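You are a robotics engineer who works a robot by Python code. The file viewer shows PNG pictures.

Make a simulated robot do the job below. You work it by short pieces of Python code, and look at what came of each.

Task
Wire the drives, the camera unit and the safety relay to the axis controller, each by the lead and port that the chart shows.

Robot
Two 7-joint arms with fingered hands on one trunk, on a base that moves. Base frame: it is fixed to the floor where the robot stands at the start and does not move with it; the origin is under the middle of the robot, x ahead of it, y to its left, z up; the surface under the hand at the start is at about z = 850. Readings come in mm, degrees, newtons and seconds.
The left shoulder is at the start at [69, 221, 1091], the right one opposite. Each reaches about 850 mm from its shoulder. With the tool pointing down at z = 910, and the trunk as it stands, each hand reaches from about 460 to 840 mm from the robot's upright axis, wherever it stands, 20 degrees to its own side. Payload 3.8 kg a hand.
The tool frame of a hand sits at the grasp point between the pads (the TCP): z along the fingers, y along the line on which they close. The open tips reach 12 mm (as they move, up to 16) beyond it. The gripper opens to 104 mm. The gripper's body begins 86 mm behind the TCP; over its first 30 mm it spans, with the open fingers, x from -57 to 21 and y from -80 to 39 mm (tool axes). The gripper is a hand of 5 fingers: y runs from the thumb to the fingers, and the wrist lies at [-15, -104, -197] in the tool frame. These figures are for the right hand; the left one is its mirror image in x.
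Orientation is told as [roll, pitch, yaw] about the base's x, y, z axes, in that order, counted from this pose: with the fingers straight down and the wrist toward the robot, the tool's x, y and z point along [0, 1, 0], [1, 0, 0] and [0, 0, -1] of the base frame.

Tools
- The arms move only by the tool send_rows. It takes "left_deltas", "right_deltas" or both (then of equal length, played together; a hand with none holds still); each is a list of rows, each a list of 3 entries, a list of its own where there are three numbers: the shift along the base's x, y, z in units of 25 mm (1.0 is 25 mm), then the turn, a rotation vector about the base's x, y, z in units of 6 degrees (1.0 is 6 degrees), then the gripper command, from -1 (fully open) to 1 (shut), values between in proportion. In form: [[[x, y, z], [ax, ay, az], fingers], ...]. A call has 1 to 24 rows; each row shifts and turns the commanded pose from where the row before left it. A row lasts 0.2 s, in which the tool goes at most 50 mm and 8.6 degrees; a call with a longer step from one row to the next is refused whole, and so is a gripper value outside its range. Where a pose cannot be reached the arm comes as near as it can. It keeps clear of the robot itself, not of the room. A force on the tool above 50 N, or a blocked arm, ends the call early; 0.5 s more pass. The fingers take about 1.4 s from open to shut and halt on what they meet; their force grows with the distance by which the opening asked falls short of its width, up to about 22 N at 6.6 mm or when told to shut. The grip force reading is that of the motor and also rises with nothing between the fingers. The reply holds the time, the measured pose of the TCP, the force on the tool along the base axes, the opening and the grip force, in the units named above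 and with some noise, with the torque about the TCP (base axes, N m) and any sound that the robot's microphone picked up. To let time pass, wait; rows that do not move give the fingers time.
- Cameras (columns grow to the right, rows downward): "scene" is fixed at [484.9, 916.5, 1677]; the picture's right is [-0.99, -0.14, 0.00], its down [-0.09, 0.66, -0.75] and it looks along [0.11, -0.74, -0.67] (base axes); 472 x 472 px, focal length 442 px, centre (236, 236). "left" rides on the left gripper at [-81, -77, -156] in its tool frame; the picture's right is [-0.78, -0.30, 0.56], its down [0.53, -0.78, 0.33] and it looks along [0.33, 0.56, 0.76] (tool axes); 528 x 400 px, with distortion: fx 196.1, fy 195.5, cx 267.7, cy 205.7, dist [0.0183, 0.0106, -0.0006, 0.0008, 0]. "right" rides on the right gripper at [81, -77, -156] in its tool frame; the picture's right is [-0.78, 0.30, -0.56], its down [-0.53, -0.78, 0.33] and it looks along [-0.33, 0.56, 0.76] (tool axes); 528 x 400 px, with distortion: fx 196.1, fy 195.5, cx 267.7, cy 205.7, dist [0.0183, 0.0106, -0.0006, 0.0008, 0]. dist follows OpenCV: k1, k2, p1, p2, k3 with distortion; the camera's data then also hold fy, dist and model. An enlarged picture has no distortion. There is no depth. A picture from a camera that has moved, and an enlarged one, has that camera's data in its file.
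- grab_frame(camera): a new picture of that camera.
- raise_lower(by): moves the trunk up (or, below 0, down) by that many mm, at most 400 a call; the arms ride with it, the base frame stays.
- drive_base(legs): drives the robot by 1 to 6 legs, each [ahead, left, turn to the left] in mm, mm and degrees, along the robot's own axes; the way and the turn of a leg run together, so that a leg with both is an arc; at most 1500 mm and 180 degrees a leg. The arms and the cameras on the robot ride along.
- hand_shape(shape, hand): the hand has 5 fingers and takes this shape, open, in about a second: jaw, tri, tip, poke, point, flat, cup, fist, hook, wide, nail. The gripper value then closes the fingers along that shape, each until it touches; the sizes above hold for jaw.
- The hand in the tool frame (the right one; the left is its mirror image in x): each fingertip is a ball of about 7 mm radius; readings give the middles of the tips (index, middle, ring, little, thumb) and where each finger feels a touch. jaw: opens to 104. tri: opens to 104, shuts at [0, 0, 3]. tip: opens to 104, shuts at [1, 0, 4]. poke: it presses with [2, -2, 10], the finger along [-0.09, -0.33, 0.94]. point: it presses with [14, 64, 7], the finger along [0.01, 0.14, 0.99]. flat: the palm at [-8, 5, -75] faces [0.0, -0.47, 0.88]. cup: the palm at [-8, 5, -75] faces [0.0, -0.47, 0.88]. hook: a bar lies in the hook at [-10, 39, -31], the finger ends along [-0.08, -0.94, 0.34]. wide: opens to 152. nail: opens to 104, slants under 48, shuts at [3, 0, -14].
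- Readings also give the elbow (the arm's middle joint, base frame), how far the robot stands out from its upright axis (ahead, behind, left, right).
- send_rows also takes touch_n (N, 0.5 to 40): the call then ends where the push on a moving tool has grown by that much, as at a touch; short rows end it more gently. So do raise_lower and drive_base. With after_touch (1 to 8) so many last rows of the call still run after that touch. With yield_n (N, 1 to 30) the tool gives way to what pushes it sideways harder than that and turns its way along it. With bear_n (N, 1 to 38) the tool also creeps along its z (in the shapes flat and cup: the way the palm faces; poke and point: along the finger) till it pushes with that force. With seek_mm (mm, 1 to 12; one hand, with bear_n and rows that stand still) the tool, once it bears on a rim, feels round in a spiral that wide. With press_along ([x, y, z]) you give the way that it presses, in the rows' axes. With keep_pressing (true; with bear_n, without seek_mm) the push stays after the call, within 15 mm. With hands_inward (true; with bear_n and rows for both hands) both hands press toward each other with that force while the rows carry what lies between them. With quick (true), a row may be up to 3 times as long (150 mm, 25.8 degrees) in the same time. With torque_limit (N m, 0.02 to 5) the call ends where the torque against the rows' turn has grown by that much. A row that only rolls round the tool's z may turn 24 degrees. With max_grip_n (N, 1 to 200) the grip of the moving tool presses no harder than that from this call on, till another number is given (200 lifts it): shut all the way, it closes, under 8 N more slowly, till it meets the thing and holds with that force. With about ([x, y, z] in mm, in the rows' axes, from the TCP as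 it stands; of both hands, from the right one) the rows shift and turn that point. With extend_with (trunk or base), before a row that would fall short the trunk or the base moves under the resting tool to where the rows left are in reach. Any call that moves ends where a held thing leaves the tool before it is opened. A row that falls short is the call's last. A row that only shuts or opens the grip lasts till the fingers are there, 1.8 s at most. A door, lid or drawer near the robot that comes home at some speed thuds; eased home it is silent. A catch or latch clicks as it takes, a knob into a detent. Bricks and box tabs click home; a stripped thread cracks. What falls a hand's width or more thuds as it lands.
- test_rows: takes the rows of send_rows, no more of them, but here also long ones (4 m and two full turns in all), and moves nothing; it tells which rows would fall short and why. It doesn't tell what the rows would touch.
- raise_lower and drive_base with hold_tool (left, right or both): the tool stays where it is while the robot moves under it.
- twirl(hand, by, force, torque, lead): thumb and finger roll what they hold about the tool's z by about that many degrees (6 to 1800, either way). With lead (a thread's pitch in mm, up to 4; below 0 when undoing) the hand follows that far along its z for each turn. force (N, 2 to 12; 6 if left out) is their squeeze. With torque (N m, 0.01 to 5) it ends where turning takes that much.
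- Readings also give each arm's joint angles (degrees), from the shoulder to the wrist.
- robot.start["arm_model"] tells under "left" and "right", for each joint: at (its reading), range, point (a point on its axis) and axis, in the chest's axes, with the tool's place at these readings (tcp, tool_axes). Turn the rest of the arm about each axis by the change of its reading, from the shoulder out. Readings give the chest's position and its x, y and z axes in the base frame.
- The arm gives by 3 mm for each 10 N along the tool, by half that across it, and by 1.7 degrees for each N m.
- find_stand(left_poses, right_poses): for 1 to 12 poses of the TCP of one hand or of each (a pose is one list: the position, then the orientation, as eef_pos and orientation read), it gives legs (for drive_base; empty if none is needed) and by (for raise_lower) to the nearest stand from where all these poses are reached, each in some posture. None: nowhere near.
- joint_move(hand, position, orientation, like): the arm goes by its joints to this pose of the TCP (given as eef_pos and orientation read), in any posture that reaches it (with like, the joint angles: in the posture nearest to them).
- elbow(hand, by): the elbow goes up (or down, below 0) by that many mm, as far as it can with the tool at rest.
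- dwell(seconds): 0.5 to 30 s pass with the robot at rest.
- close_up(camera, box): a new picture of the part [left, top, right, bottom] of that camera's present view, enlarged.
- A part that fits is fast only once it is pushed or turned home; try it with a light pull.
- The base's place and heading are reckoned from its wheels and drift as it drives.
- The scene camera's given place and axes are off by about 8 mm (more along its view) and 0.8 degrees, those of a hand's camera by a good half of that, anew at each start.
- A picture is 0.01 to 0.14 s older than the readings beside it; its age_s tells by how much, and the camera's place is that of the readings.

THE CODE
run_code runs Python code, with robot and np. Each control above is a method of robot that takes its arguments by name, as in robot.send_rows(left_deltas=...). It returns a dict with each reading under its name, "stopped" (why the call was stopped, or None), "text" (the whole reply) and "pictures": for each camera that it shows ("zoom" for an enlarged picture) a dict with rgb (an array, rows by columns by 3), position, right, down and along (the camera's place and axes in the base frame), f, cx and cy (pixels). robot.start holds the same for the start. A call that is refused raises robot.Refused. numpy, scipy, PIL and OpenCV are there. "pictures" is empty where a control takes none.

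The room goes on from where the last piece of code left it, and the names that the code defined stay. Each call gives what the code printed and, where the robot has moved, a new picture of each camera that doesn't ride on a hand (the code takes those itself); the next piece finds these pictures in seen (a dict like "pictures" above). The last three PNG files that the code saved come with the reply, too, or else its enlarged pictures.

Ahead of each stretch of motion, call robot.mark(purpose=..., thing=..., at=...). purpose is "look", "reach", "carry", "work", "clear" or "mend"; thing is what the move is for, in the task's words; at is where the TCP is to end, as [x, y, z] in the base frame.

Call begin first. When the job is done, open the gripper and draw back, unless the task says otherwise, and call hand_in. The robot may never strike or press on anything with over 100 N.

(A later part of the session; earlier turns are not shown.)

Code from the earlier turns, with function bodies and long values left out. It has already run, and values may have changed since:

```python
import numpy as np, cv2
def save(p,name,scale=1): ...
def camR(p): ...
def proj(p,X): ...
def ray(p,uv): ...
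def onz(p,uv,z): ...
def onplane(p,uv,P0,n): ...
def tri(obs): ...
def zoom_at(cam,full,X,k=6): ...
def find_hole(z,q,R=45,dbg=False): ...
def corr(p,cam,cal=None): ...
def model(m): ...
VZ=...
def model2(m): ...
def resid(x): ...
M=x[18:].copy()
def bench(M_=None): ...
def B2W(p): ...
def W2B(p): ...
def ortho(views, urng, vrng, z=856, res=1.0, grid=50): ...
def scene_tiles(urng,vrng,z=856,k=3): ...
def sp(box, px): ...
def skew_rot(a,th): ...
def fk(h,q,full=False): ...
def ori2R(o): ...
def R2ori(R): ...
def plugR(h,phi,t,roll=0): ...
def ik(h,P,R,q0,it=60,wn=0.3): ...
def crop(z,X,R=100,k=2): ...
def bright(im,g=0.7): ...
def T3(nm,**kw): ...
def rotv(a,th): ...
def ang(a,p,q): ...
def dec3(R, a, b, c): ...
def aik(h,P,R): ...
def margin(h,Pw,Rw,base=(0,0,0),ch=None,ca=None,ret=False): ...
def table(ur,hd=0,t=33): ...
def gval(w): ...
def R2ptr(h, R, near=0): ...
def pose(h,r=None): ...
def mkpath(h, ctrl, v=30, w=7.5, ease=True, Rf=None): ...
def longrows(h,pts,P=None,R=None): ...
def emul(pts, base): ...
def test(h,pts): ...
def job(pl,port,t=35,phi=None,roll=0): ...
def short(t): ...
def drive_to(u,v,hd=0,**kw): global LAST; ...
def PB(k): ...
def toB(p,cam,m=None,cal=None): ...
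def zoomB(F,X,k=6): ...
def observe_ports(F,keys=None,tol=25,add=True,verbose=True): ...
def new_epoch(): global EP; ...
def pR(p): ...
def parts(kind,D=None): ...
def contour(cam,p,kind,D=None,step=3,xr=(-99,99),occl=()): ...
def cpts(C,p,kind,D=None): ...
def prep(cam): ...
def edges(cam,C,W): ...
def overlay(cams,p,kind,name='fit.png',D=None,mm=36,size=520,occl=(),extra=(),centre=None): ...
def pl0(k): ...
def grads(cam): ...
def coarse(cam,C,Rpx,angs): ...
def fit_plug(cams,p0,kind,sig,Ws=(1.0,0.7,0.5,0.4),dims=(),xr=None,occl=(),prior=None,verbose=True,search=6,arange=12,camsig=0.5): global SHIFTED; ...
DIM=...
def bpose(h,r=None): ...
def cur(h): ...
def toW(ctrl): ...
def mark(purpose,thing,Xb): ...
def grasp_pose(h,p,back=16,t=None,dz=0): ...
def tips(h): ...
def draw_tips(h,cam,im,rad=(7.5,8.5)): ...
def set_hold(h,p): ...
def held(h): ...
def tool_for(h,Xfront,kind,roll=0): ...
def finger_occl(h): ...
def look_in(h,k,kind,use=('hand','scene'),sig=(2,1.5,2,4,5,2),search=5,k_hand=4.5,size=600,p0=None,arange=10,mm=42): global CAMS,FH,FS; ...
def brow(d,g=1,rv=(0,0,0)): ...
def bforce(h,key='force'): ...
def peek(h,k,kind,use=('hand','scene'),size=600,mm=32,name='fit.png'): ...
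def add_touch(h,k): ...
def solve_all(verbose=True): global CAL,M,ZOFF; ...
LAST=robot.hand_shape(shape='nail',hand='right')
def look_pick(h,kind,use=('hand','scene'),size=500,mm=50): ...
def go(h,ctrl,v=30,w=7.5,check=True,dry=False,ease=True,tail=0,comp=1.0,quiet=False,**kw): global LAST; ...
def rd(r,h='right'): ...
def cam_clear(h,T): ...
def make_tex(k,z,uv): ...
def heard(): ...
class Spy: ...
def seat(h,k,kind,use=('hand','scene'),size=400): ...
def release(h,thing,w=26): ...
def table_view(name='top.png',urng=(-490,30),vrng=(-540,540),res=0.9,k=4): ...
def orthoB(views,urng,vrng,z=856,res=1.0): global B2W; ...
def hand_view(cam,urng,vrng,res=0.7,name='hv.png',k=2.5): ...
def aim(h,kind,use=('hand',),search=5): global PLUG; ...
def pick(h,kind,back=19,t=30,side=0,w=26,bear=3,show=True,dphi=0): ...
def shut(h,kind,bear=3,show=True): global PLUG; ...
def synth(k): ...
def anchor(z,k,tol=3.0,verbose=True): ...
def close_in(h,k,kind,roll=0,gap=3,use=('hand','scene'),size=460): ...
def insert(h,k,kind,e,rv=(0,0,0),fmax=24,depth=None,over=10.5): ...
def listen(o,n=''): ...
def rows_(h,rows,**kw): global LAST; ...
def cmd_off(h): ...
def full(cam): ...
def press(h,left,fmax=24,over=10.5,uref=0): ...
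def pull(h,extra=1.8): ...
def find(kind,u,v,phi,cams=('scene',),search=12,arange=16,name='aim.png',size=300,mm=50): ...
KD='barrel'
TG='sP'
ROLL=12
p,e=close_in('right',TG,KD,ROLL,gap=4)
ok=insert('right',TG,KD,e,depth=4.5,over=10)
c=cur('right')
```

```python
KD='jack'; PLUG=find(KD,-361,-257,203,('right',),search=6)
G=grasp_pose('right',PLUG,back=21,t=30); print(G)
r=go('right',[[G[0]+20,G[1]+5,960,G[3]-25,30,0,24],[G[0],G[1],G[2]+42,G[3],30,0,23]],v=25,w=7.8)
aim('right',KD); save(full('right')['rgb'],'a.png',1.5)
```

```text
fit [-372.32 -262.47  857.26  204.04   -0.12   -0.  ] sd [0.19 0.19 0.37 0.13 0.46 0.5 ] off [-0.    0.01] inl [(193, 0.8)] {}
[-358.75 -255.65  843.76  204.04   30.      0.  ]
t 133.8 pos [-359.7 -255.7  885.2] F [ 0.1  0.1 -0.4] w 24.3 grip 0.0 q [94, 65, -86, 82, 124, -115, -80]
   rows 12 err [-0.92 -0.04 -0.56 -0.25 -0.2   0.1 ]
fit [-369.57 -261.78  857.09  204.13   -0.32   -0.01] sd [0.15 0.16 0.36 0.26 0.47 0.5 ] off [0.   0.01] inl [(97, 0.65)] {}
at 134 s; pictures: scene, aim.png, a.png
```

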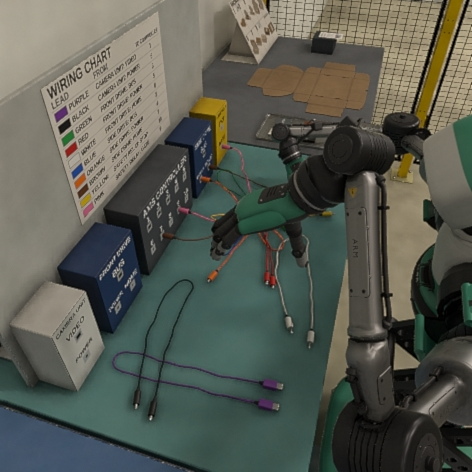

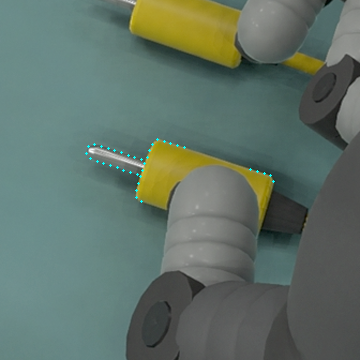

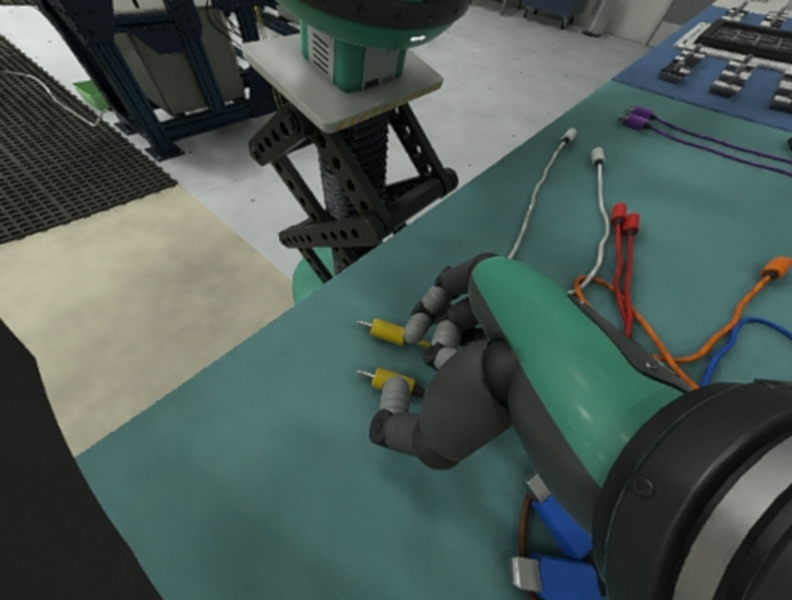

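```python
ok=pick('right',KD,back=21,t=30,side=2.0,w=23); print(ok)
```

```text
t 134.8 pos [-355.8 -258.3  852.1] F [0.4 0.2 0.4] w 24.3 grip 0.1 q [91, 64, -87, 79, 122, -113, -84]
   rows 4 err [-0.58 -1.5  -1.5   0.06 -0.1   0.  ]
t 136.5 pos [-355.7 -256.9  844.8] F [-0.8 -0.2  0.8] w 24.0 grip 0.1 q [90, 63, -87, 79, 121, -112, -84]
   > right_touch: [-, [-11.6, 3.0, -23.1], -, -, [-2.1, -21.8, -8.3]]
   > stopped in row 6 (right hand): touch as t
   tips in plug frame [-19.8 -17.    0.6 -19.9  20.1   2.4]
t 138.4 pos [-356.  -256.7  843.1] F [0.2 1.3 3.9] w 7.7 grip 21.7 q [90, 63, -87, 79, 121, -112, -84]
   > right_mean force: [0.6, 0.44, 2.75]
   > right_touch: [[5.3, 5.8, -12.0], -, -, -, [5.2, -7.8, -13.1]]
   tips [4.1, 10.2, -14.0] [3.3, -12.6, -16.4]
fit [-371.75 -265.63  857.16  206.41   -0.86    0.02] sd [0.15 0.15 0.29 0.39 0.71 0.5 ] off [-0. -0.] inl [(130, 0.72)] {}
   tips in plug frame [-22.  -11.1  -0.2 -23.   11.8   1.5]
in hand: front [22.68 -1.72 -3.17] axis [ 0.86 -0.04  0.51]
True
at 138 s; pictures: scene, held.png
```

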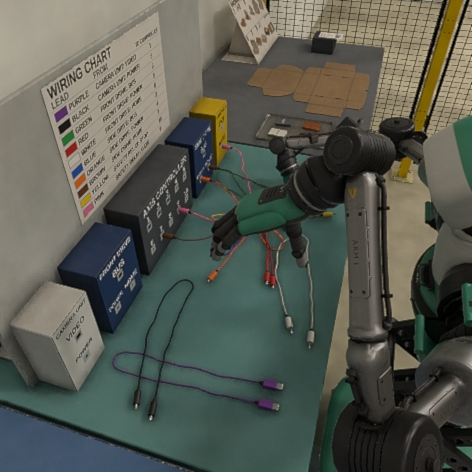

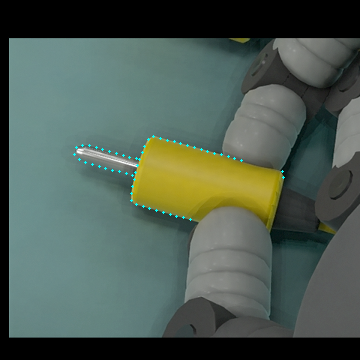

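```python
TG='rS'; ROLL=-8
pre=tool_for('right',PB(TG)-[DIM[KD]['Lp']+15,0,0],KD,ROLL); pre[4]-=3; c=cur('right')
p1=[c+[8,0,50,-8,0,0,0],[-320,-275,940,150,30,0,0],[-255,-325,965,90,30,0,0]]; p2=[[-150,-400,975,25,30,-4,0],pre+[-30,0,6,3,2,0,0],pre]
print(short(test('right',toW(p1+p2+[pre+[42,0,0,0,-4,0,0]]))))
mark('carry','yellow lead to safety relay STOP',tool_for('right',PB(TG),KD,ROLL))
r=go('right',p1,v=22,w=7.8); print(LAST['right_fingertips'])
FR=full('right'); save(FR['rgb'],'a.png',1.6)
def check_hold(h,kind,size=360):
    p=held(h); p,_=fit_plug([zoomB(full(h),p[:3])],p,kind,[2,2,1,6,6,1],occl=finger_occl(h),camsig=.1,search=5); overlay(SHIFTED,p,kind,size=size,name='held.png',occl=finger_occl(h)); set_hold(h,p)
check_hold('right',KD)
```

```text
every row is in reach
t 142.3 pos [-255.1 -324.9  963.4] F [-0.1  1.4 -0.7] w 7.9 grip 10.2 q [90, 96, -73, 96, 120, -57, 3]
   > right_touch: [[3.1, 5.2, -12.6], -, -, -, [3.4, -8.4, -13.7]]
   rows 17 err [-0.08  0.08 -1.6  -0.01  0.2   0.  ]
[[2.2, 10.1, -13.9], [-9.1, -2.1, -59.4], [-25.6, -4.4, -64.8], [-36.7, -5.6, -70.7], [2.9, -13.3, -15.1]]
fit [-257.08 -306.48  978.62   87.27    5.38   -0.25] sd [0.24 0.16 0.48 0.43 0.86 1.  ] off [ 0.   -0.01] inl [(143, 0.87)] {}
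in hand: front [23.59 -2.   -3.88] axis [0.91 0.05 0.42]
at 143 s; pictures: scene, a.png, held.png
```

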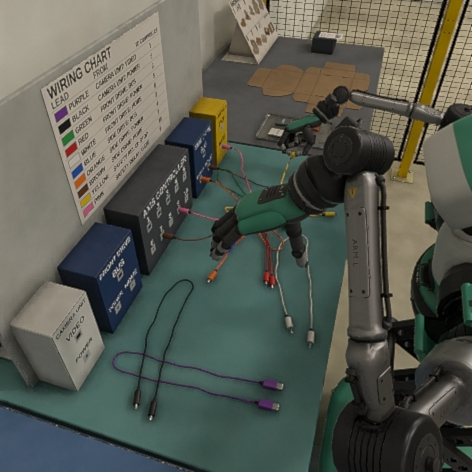

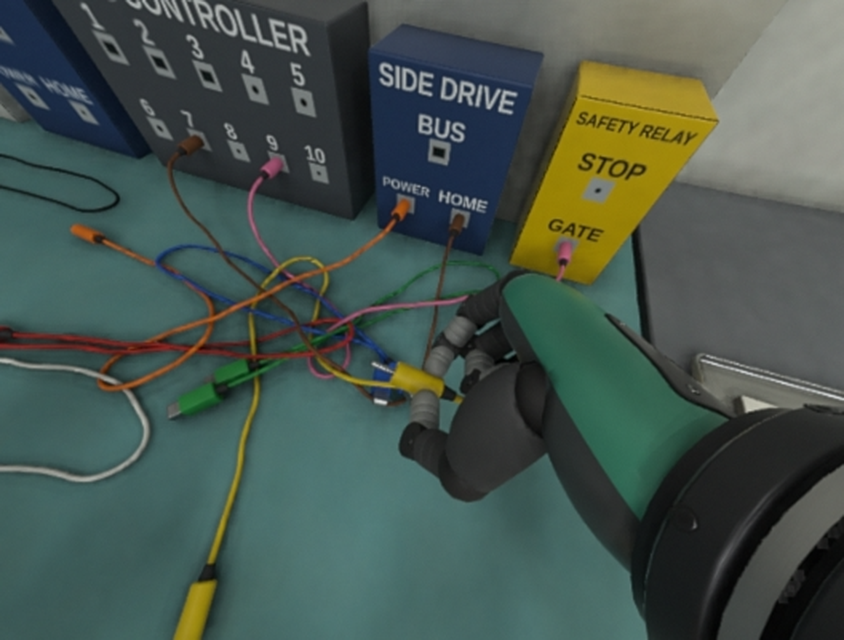

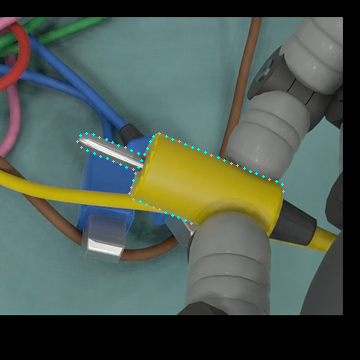

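```python
pre=tool_for('right',PB(TG)-[DIM[KD]['Lp']+15,0,0],KD,ROLL); pre[4]-=3
r=go('right',[[-150,-400,975,25,27,-4,0],pre+[-30,0,6,3,2,0,0],pre],v=20,w=7.5,tail=1); print(LAST['right_fingertips'])
p=look_in('right',TG,KD,size=480,search=6,k_hand=5,mm=38,arange=14,sig=(2,2,3,6,8,2))
```

```text
t 146.4 pos [ -50.5 -430.3  955.2] F [-0.2 -0.1 -0.3] w 7.9 grip 9.4 q [96, 48, -72, 57, 32, -82, 100]
   > right_touch: [[2.8, 5.6, -12.9], -, -, -, [2.9, -8.4, -14.4]]
   rows 17 err [-1.93 -0.53 -1.99 -0.04  0.16 -0.23]
[[2.2, 10.1, -13.9], [-9.1, -2.1, -59.4], [-25.6, -4.4, -64.8], [-36.7, -5.6, -70.7], [2.7, -12.9, -15.9]]
  anchor right [-0.56  0.2 ] mm, score 0.88
  anchor scene [-0.3  0.2] mm, score 0.9
fit [ -33.09 -424.97  969.85    4.15    7.8    -5.14] sd [0.1  0.22 0.25 0.47 0.67 1.56] off [-0.04  0.11  0.02 -0.11] inl [(134, 0.93), (52, 0.83)] {}
tip-hole [-19.35   1.03   1.66] yaw,pitch,roll [ 4.15  7.8  -5.14]
in hand: front [21.97 -2.37 -7.58] axis [ 0.97 -0.01  0.24]
at 147 s; pictures: scene, fit.png
```

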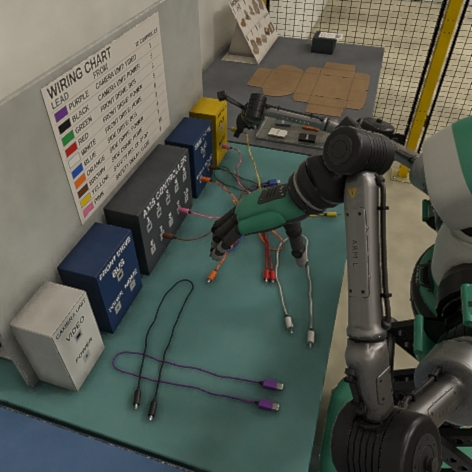

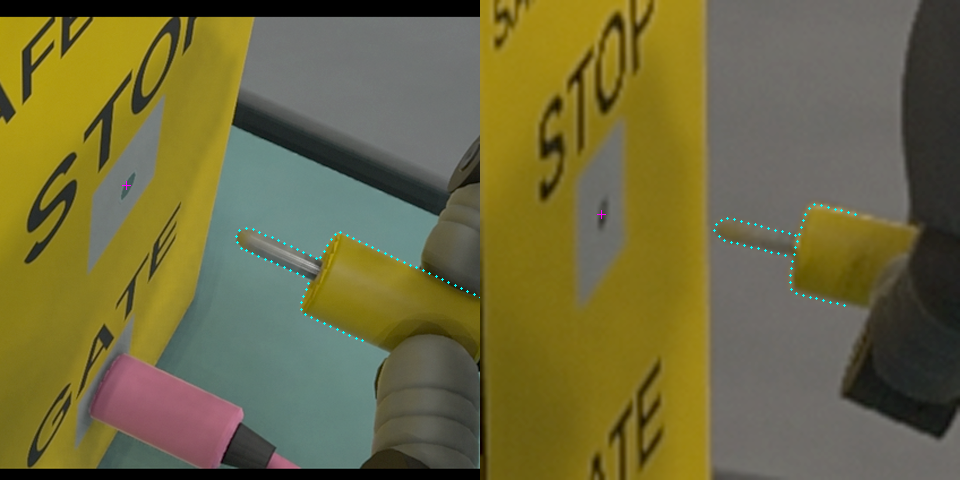

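```python
def best_roll(h,k,kind,rolls):
    for ro in rolls:
        E=tool_for(h,PB(k)+[14,0,0],kind,ro); E[4]-=2
        t=short(test(h,toW([tool_for(h,PB(k)-[17,0,0],kind,ro),E]))); print(ro,t[:150])
        if 'every' in t: return ro
ROLL=best_roll('right',TG,KD,(-8,-14,-20,-26,-32,-40))
```

```text
-8 right hand would fall short: row 2 (row 2: the arm is stretched; short by 26.0 mm and 2.0 degrees; no clear posture reaches the last pose from here; i
-14 right hand would fall short: row 2 (row 2: the arm is stretched; short by 22.0 mm and 1.0 degrees; the last pose is in reach with the trunk moved by -
-20 right hand would fall short: row 2 (row 2: the arm is stretched; short by 18.0 mm and 1.0 degrees; the last pose is in reach with the trunk moved by -
-26 right hand would fall short: row 2 (row 2: the arm is stretched; short by 17.0 mm and 1.0 degrees; the last pose is in reach with the trunk moved by -
-32 right hand would fall short: row 2 (row 2: the arm is stretched; short by 16.0 mm and 1.0 degrees; the last pose is in reach with the trunk moved by -
-40 right hand would fall short: row 2 (row 2: the arm is stretched; short by 17.0 mm and 1.0 degrees; the last pose is in reach with the trunk moved by -
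at 147 s; pictures: scene
```

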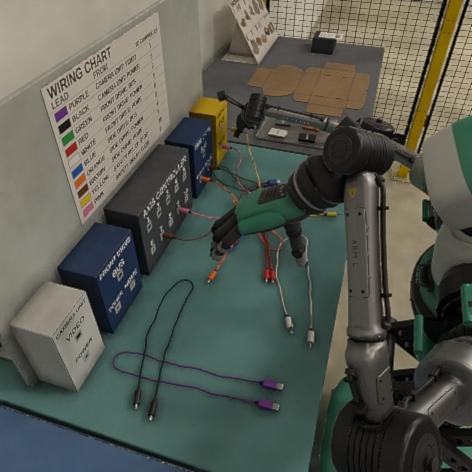

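```python
r=drive_to(-733,-10,hold_tool='right'); rd(LAST)
def relocate(keys=None):
    new_epoch(); n=0
    for cam in ('left','right'): n+=len(observe_ports(full(cam),keys=[k for k in VZ if k not in DONE and k!=TG] if keys is None else keys,tol=45))
    solve_all(); print('base',W2B([*LAST['robot x, y, heading'][:2],0]),LAST['robot x, y, heading'][2]-M[2])
DONE=['sH','rG',9,7,'sP']
relocate()
p=look_in('right',TG,KD,size=480,search=5,k_hand=5,mm=38,arange=10,sig=(2,2,3,6,8,2))
ROLL=best_roll('right',TG,KD,(-4,-10,-16,-22))
```

```text
leg [  20.92 -114.22] 0.41195904181244636
None [57.4, 164.6, -9.7] [-730.12   -7.15    0.  ]
t 149.9 pos [ -49.1 -428.7  955.6] F [-1.  -0.6 -0.4] w 7.9 grip 10.5 q [93, 47, -71, 76, 31, -98, 112]
   > right_touch: [[2.9, 5.1, -12.5], -, -, -, [1.7, -8.4, -13.0]]
left [(1, [-0.7, 0.9]), (2, [-0.8, 0.9]), (3, [-0.5, 0.5]), (4, [-0.6, 0.5]), (5, [-0.2, 0.1]), (6, [-0.6, 1.0]), (8, [-0.3, 0.8]), (10, [0.1, 0.5]), ('fB', [-0.7, 1.1]), ('fP', [-0.4, 1.1]), ('fH', [-0.4, 0.9]), ('cV', [0.2, -1.9]), ('cP', [-0.3, 1.1])]
right []
rms 0.2 n 120 L [ 0.04 -0.14 -0.19  1.51 -1.53  8.31] R [-0.44  0.04 -0.24  3.71  0.33  1.73] S [ 0.68 -0.18  0.1   0.96 -1.65 -6.22] M [777.94  48.43  -9.83  -4.9 ] touch [-1.  -0.3] bad []
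base [-729.79   -8.5     0.  ] 0.12604511471350222
  anchor right [ 0.54 -0.78] mm, score 0.88
  anchor scene [-0.16 -0.48] mm, score 0.9
fit [ -31.57 -424.49  968.84    3.34    6.63   -3.56] sd [0.1  0.2  0.22 0.5  0.72 1.83] off [ 0.01  0.06 -0.03 -0.05] inl [(131, 0.94), (51, 0.88)] {}
tip-hole [-17.78   1.31   0.35] yaw,pitch,roll [ 3.34  6.63 -3.56]
in hand: front [21.03 -2.45 -6.43] axis [0.97 0.   0.26]
-4 every row is in reach
at 150 s; pictures: scene, fit.png
```

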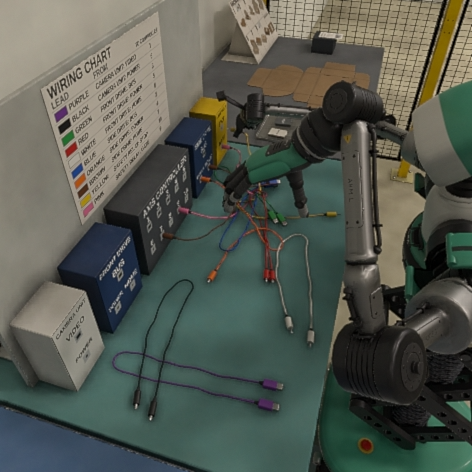

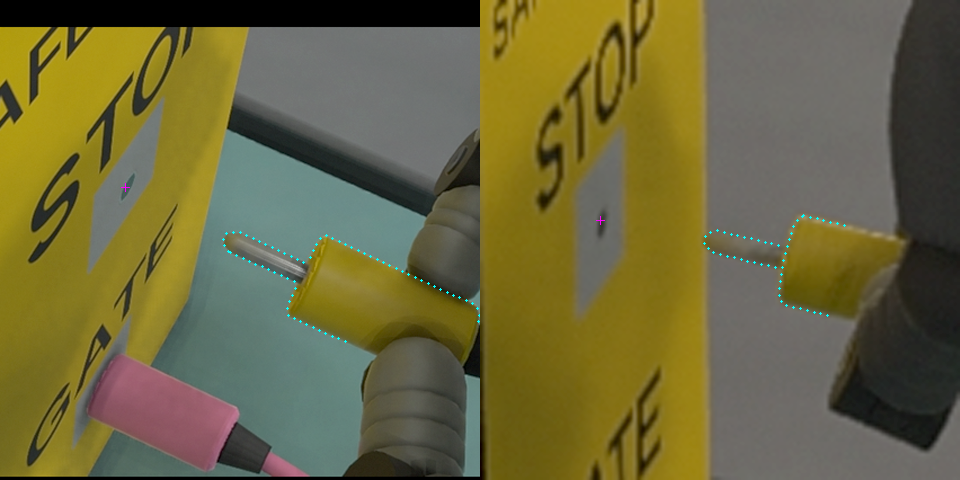

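```python
anchor_t=anchor
def anchor(z,k,tol=3.0,verbose=True):
    if z['cam']=='scene':
        z=dict(z); d=(proj(z,PB(k)+[0.55,0,0])-proj(z,PB(k)))[0]; z['cx']+=d[0]; z['cy']+=d[1]; z['ok']=True; return z
    d=PB(k)-z['position']
    if d[0]/np.linalg.norm(d)<0.035: z=dict(z); z['ok']=False; print('  port edge-on'); return z
    return anchor_t(z,k,tol,verbose)
p,e=close_in('right',TG,KD,ROLL,gap=4)
```

```text
camera clear 66.4 every row is in reach
t 151.6 pos [ -37.6 -428.8  958.2] F [-0.   0.6 -0.2] w 7.9 grip 9.7 q [96, 39, -70, 60, 34, -100, 105]
   > right_touch: [[3.1, 5.4, -11.7], -, -, -, [3.2, -8.2, -13.6]]
   rows 6 err [-1.06 -0.51 -0.47  0.01  0.08  0.07]
  port edge-on
fit [ -18.22 -425.52  969.64    0.11    0.55    0.56] sd [0.21 0.37 0.23 0.42 0.7  1.97] off [ 0.08  1.47 -0.02 -0.04] inl [(133, 0.95), (47, 0.94)] {}
tip-hole [-4.32 -0.49 -0.32] yaw,pitch,roll [0.11 0.55 0.56]
in hand: front [21.75 -2.45 -6.22] axis [0.97 0.   0.25]
at 152 s; pictures: scene, fit.png
```

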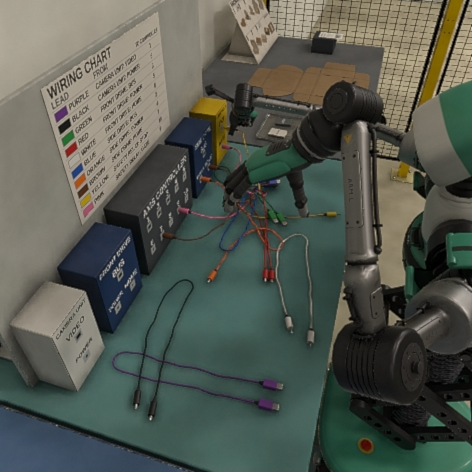

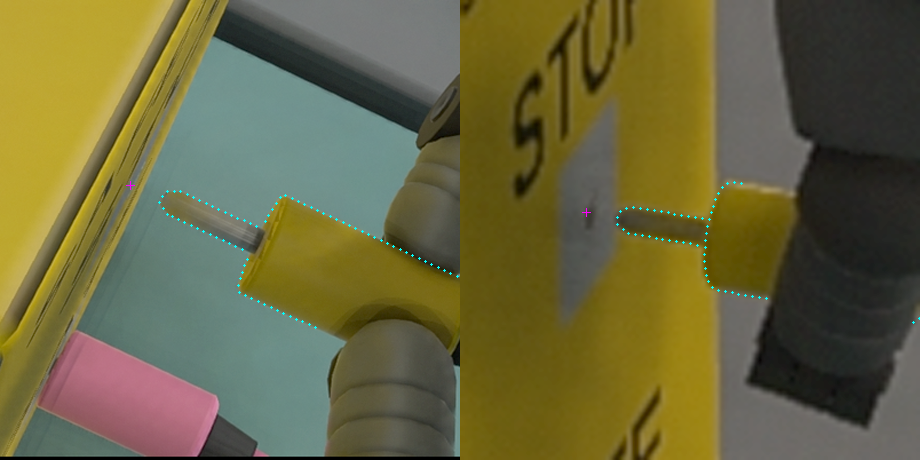

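```python
mark('work','yellow lead into safety relay STOP',tool_for('right',PB(TG),KD,ROLL))
ok=insert('right',TG,KD,e); print(ok)
if ok: pull('right')
seat('right',TG,KD,use=('scene',))
```

```text
t 153.8 pos [ -26.6 -427.3  959.5] F [-1.6 -0.4 -0.9] w 7.4 grip 22.4 q [97, 36, -70, 56, 33, -98, 104]
   > right_touch: [[3.2, 5.1, -11.4], -, -, -, [2.8, -8.6, -12.7]]
   > stopped in row 6 (right hand): touch as t
   in by 6.7
   SOUND rows heard: snap
t 155.0 pos [ -14.2 -427.7  959.8] F [-11.1  -1.6  -1.8] w 6.9 grip 21.8 q [98, 32, -70, 48, 32, -95, 102]
   > right_touch: [[3.7, 5.4, -8.7], -, -, -, [-0.1, -6.6, -10.6]]
   > heard: snap
   in by 19.1 [3.7, 10.9, -13.1] [1.1, -13.4, -15.8]
True
t 156.1 pos [ -15.3 -428.2  959.8] F [ 2.8 -3.8 -0.5] w 6.9 grip 22.3 q [98, 33, -70, 50, 32, -96, 102]
   > right_touch: [[5.7, 5.3, -9.7], -, -, -, [2.1, -6.6, -11.7]]
   pull: L 8.5 moved -1.1 F [ 2.8 -3.8 -0.5]
fit [   0.2  -425.06  970.19   -0.63    0.77   -0.  ] sd [0.35 0.29 0.27 2.49 1.63 2.  ] off [ 0.   -0.01] inl [(28, 0.71)] {}
   seat [ 0.2  -0.06  0.09 -0.63  0.77 -0.  ]
at 156 s; pictures: scene, fit.png
```

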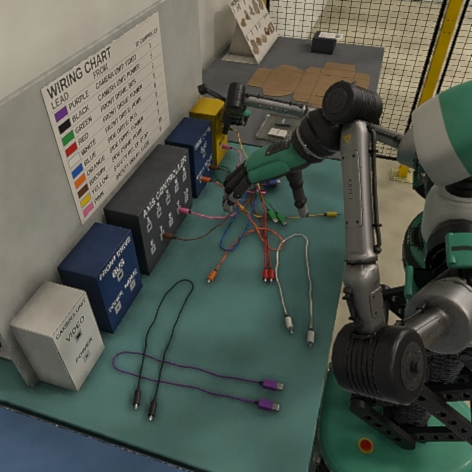

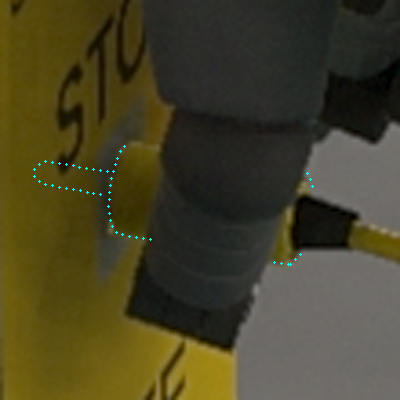

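```python
DONE.append('rS')
PLUG=find(KD,-390,-228,203,('scene',),search=12)
release('right','yellow lead plug'); c=cur('right'); G=grasp_pose('right',PLUG,back=19,t=32)
mark('reach','second yellow plug',G)
r=go('right',[c+[-18,0,45,0,0,0,0],[-190,-360,1040,50,25,0,26],[-310,-290,1000,125,28,0,26]],v=32,w=7.8)
save(full('right')['rgb'],'a.png',2)
hand_view('right',(-480,0),(-440,160),res=0.6)
print(short(test('right',toW([np.r_[G[0]+20,G[1],950,G[3]-25,32,0,26],np.r_[G[:2],G[2]+40,G[3:],26],np.r_[G,26]]))))
```

```text
fit [-416.8  -233.34  857.28  198.4    -0.06    0.  ] sd [0.23 0.61 0.4  0.75 0.48 0.5 ] off [0.01 0.01] inl [(102, 0.8)] {}
t 157.2 pos [ -16.2 -427.4  959. ] F [-0.4  1.  -0.6] w 25.1 grip 0.1 q [98, 33, -70, 50, 32, -96, 102]
t 161.6 pos [-308.9 -289.4 1000.8] F [ 0.7 -0.1 -0.3] w 26.1 grip 0.0 q [82, 93, -58, 112, 128, -70, -7]
   rows 19 err [ 1.12  0.61  0.8   0.13 -0.1   0.2 ]
every row is in reach
at 162 s; pictures: scene, aim.png, a.png, hv.png
```

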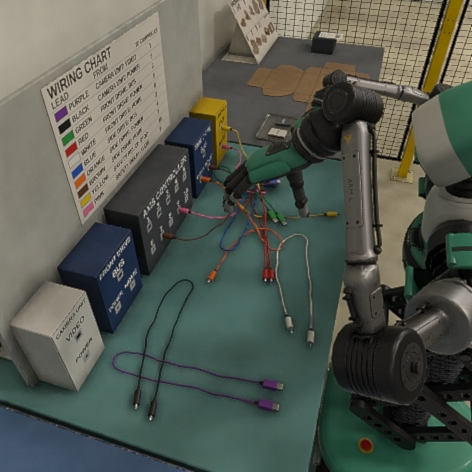

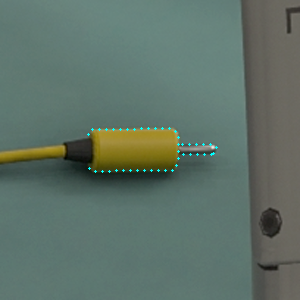

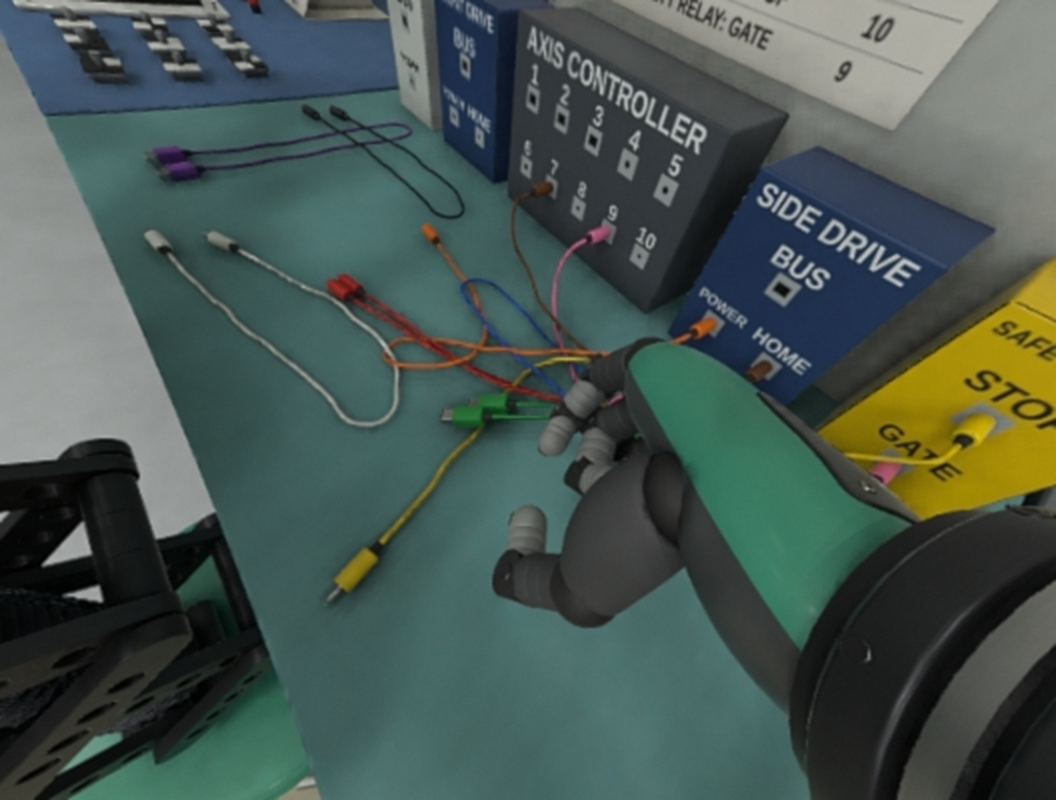

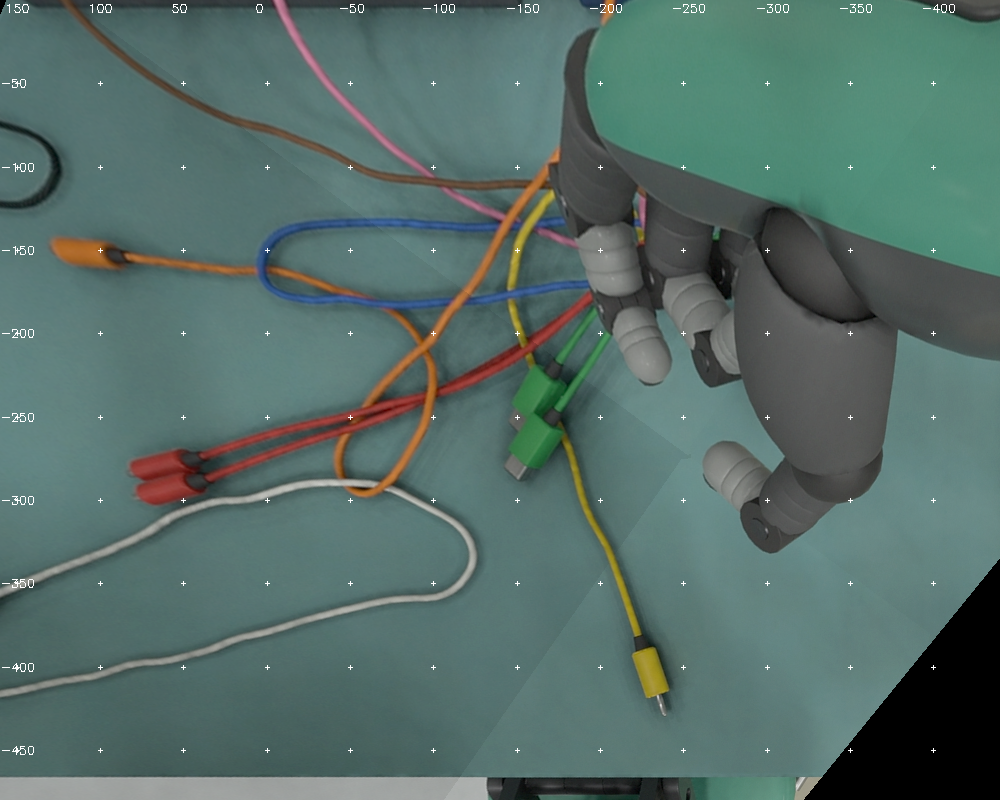

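```python
r=go('right',[[G[0]+20,G[1],950,G[3]-25,32,0,26],[G[0],G[1],G[2]+42,G[3],32,0,26]],v=25,w=7.8)
aim('right',KD); ok=pick('right',KD,back=18,t=31); assert ok
TG=10; ROLL=24
pre=tool_for('right',PB(TG)-[DIM[KD]['Lp']+15,0,0],KD,ROLL); pre[4]-=4; c=cur('right')
p1=[c+[3,5,28,-3,0,0,0],[-385,-130,875,165,31,0,0],[-300,-70,925,110,31,0,0]]; p2=[[-160,-70,965,35,30,15,0],pre+[-35,0,20,3,2,0,0],pre]
print(short(test('right',toW(p1+p2+[pre+[42,0,0,0,-4,0,0]]))))
```

```text
t 164.2 pos [-406.  -230.6  884.4] F [ 0.6  0.  -0.1] w 26.1 grip 0.1 q [78, 67, -71, 109, 128, -100, -52]
   rows 11 err [-1.07 -1.94 -1.59 -0.08  0.2  -0.1 ]
fit [-415.97 -234.43  857.14  198.51   -0.17   -0.  ] sd [0.14 0.16 0.36 0.23 0.46 0.5 ] off [0.   0.01] inl [(120, 0.76)] {}
t 165.3 pos [-405.8 -230.1  853. ] F [ 0.4  0.5 -0.5] w 26.1 grip 0.1 q [75, 67, -72, 109, 124, -97, -55]
   rows 4 err [-0.96 -0.09 -0.75 -0.09  0.2  -0.2 ]
t 166.9 pos [-403.9 -230.9  846.2] F [-0.3  0.2  0.4] w 26.4 grip 0.2 q [74, 66, -72, 108, 124, -96, -56]
   > right_touch: [-, [-11.2, 0.6, -24.4], -, -, -]
   > stopped in row 5 (right hand): touch as t
   tips in plug frame [-17.5 -20.4   2.  -18.8  21.2   2.7]
t 169.4 pos [-404.4 -231.1  842.9] F [-1.  -0.3  4. ] w 8.2 grip 22.2 q [74, 66, -72, 108, 123, -96, -56]
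   > right_mean force: [-0.19, -0.27, 3.83]
   > right_touch: [[2.9, 5.8, -14.6], -, -, -, [3.4, -8.0, -15.2]]
   tips [3.6, 9.9, -14.1] [3.7, -11.7, -16.5]
fit [-415.23 -235.57  857.32  198.77    0.95    0.03] sd [0.15 0.17 0.33 0.37 0.68 0.5 ] off [-0.   -0.01] inl [(118, 0.71)] {}
   tips in plug frame [-15.9 -10.5  -0.2 -16.9  11.1   1.9]
in hand: front [17.42 -0.74 -6.33] axis [ 0.86 -0.01  0.5 ]
every row is in reach
at 170 s; pictures: scene, aim.png, held.png
```

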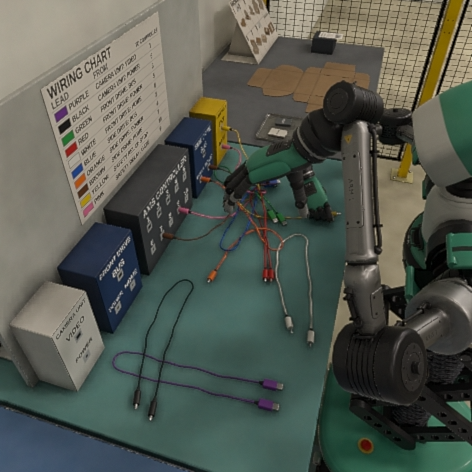

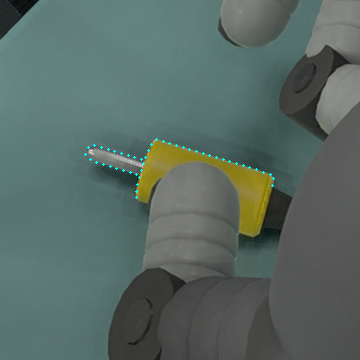

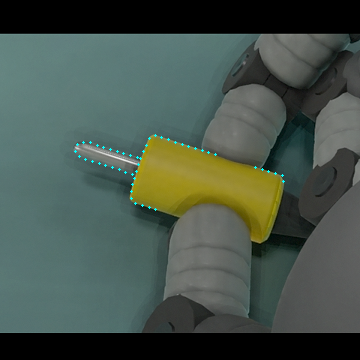

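```python
mark('carry','yellow lead to controller port 10',tool_for('right',PB(TG),KD,ROLL))
r=go('right',p1+p2,v=24,w=7.8,tail=1); print(LAST['right_fingertips'])
p=look_in('right',TG,KD,size=480,search=6,k_hand=5,mm=38,arange=14,sig=(2,2,3,6,8,2))
save(full('right')['rgb'],'a.png',1.6)
```

```text
t 176.7 pos [ -39.2 -106.1  894.8] F [-0.1  0.9  0.5] w 6.3 grip 9.7 q [92, 20, -73, 69, 50, -96, 148]
   > right_touch: [[2.8, 5.3, -13.1], -, -, -, [3.4, -9.2, -14.0]]
   rows 31 err [ 1.58 -1.25 -2.03 -0.1   0.    0.1 ]
[[3.0, 8.1, -13.8], [-7.9, -1.9, -59.0], [-25.5, -3.8, -65.7], [-36.7, -5.2, -71.3], [4.0, -14.9, -15.2]]
  anchor right [-0.38 -1.11] mm, score 0.84
fit [ -27.05 -107.89  907.16   -1.48   -0.84   23.01] sd [0.1  0.1  0.21 0.13 0.48 1.92] off [-0.08  0.04  0.08 -0.04] inl [(129, 0.63), (57, 0.67)] {}
tip-hole [-13.16   1.76  -3.14] yaw,pitch,roll [-1.48 -0.84 23.01]
in hand: front [16.19 -3.49 -5.43] axis [0.9  0.02 0.44]
at 177 s; pictures: scene, fit.png, a.png
```

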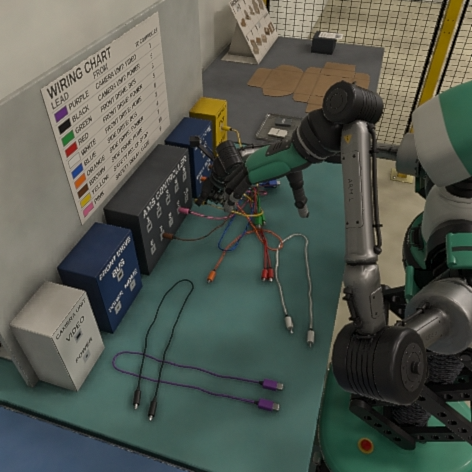

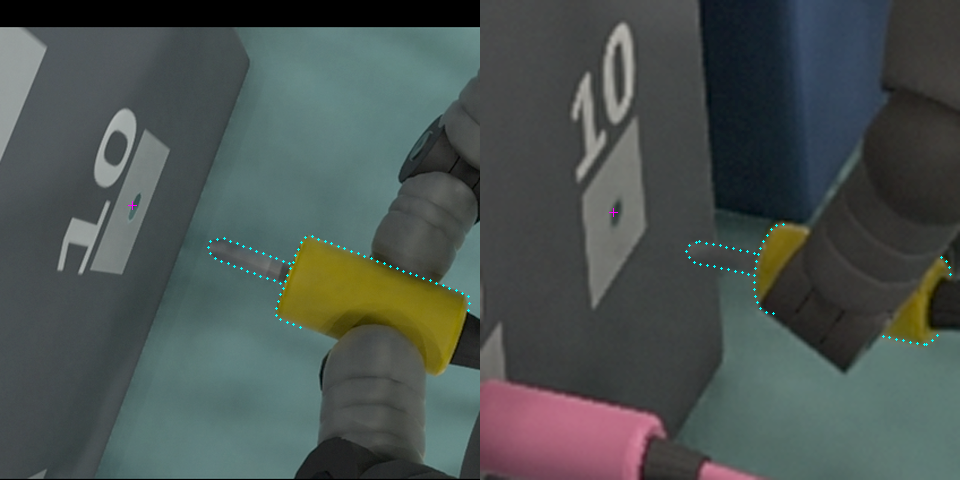

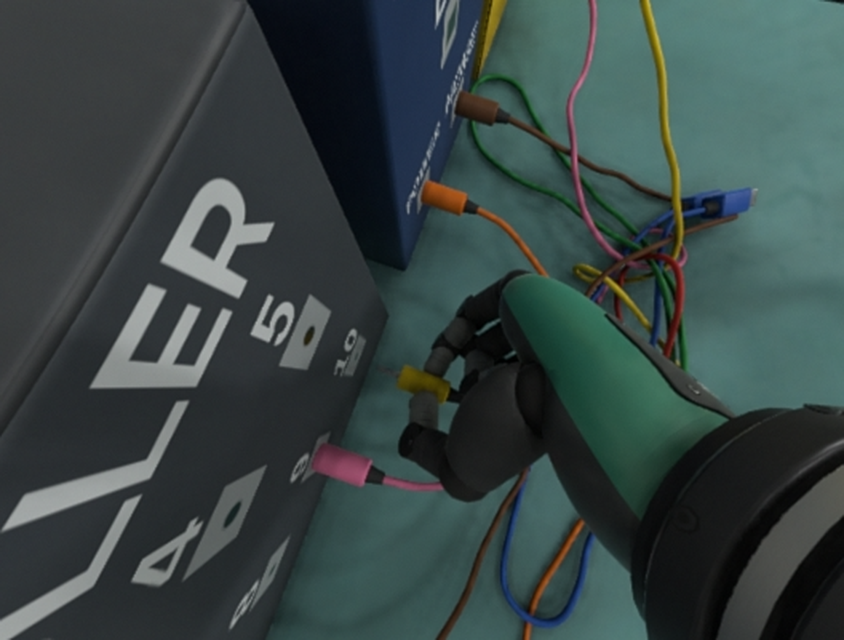

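```python
ROLL=24; print(best_roll('right',TG,KD,(24,)))
p,e=close_in('right',TG,KD,ROLL,gap=3.5)
```

```text
24 every row is in reach
24
camera clear 33.0 every row is in reach
t 177.8 pos [ -27.3 -108.2  898.4] F [-0.1  0.2  0.3] w 6.4 grip 9.8 q [93, 19, -75, 67, 52, -93, 146]
   > right_touch: [[3.3, 5.0, -12.9], -, -, -, [3.2, -9.5, -14.9]]
   rows 5 err [ 2.14  0.34  0.84 -0.15 -0.52  0.27]
  anchor right [ 1.04 -1.47] mm, score 0.76
fit [ -15.93 -110.1   909.84    0.04   -0.15   23.37] sd [0.1  0.1  0.23 0.13 0.47 1.98] off [-0.05  0.02  0.05 -0.03] inl [(126, 0.6), (58, 0.62)] {}
tip-hole [-2.03 -0.09 -0.29] yaw,pitch,roll [ 0.04 -0.15 23.37]
in hand: front [15.16 -2.73 -5.11] axis [0.9  0.02 0.44]
at 178 s; pictures: scene, fit.png
```

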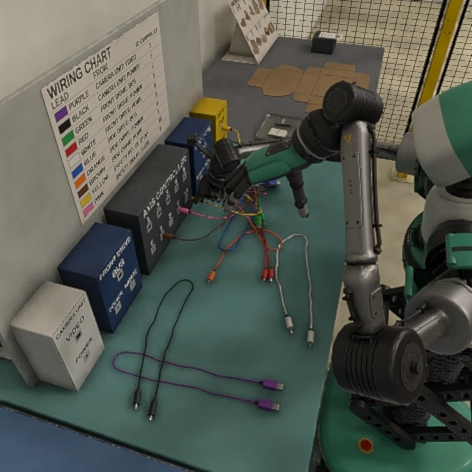

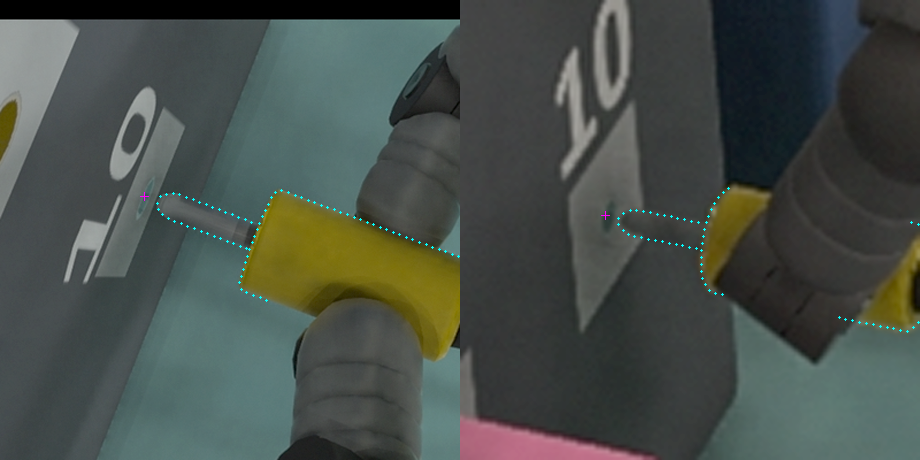

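```python
mark('work','yellow lead into controller port 10',tool_for('right',PB(TG),KD,ROLL))
ok=insert('right',TG,KD,e,over=9.5); print(ok)
if ok: pull('right')
seat('right',TG,KD,size=360)
```

```text
t 179.9 pos [ -20.1 -108.6  899.1] F [ 2.6 -0.3  0.2] w 6.3 grip 20.7 q [94, 18, -74, 64, 52, -92, 144]
   > right_touch: [[3.7, 5.5, -12.1], -, -, -, [2.2, -8.5, -14.1]]
   > stopped in row 5 (right hand): touch as t
   in by 5.1
   SOUND rows heard: snap
t 181.2 pos [  -8.3 -107.   898.5] F [-17.1  -1.5  -1.2] w 7.1 grip 21.4 q [94, 15, -74, 58, 51, -90, 142]
   > right_touch: [[3.7, 6.8, -12.1], -, -, -, [0.5, -7.7, -13.9]]
   > heard: snap
   in by 16.9 [2.8, 10.1, -12.5] [1.2, -12.3, -15.4]
True
t 182.5 pos [ -10.7 -108.3  897.7] F [4.5 0.9 1.5] w 6.7 grip 21.9 q [94, 16, -74, 61, 51, -91, 143]
   > right_touch: [[4.6, 5.3, -12.1], -, -, -, [3.1, -8.2, -12.8]]
   pull: L 11.4 moved -2.4 F [4.5 0.9 1.5]
fit [   0.44 -110.21  910.09    0.66    0.23    0.08] sd [0.19 0.24 0.23 0.19 0.68 1.99] off [ 0.27 -0.89  0.   -0.02] inl [(81, 0.89), (38, 0.84)] {}
   seat [ 0.44 -0.21 -0.01  0.66  0.23  0.08]
at 183 s; pictures: scene, fit.png
```

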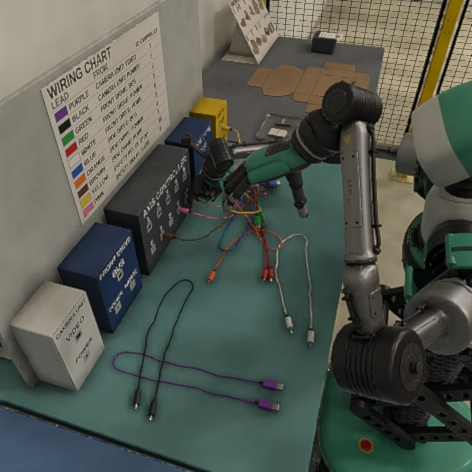

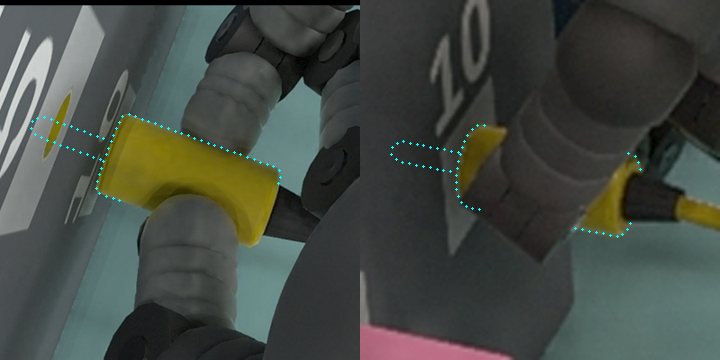

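```python
DONE.append(10)
release('right','yellow lead plug',w=22); c=cur('right')
mark('reach','blue lead plug',[-215,-262,860])
r=go('right',[c+[-15,0,45,0,0,-6,0],[-130,-210,1010,45,28,3,30],[-170,-300,990,110,28,0,30]],v=30,w=7.8)
save(full('right')['rgb'],'a.png',2)
hand_view('right',(-330,-40),(-340,-20),res=0.3,k=4)
z=zoomB(full('scene'),np.array([-200,-210,860.]),k=5); save(bright(z['rgb']),'b.png',2)
```

```text
t 183.6 pos [ -11.5 -108.6  897.7] F [-0.1 -0.4 -0.6] w 24.3 grip 0.1 q [94, 16, -74, 61, 51, -91, 143]
t 187.5 pos [-169.  -301.8  989.4] F [-0.7 -1.   0.1] w 28.5 grip 0.0 q [91, 72, -65, 90, 113, -68, 4]
   rows 17 err [ 0.99 -1.8  -0.6   0.33  0.   -0.1 ]
at 187 s; pictures: scene, a.png, hv.png, b.png
```

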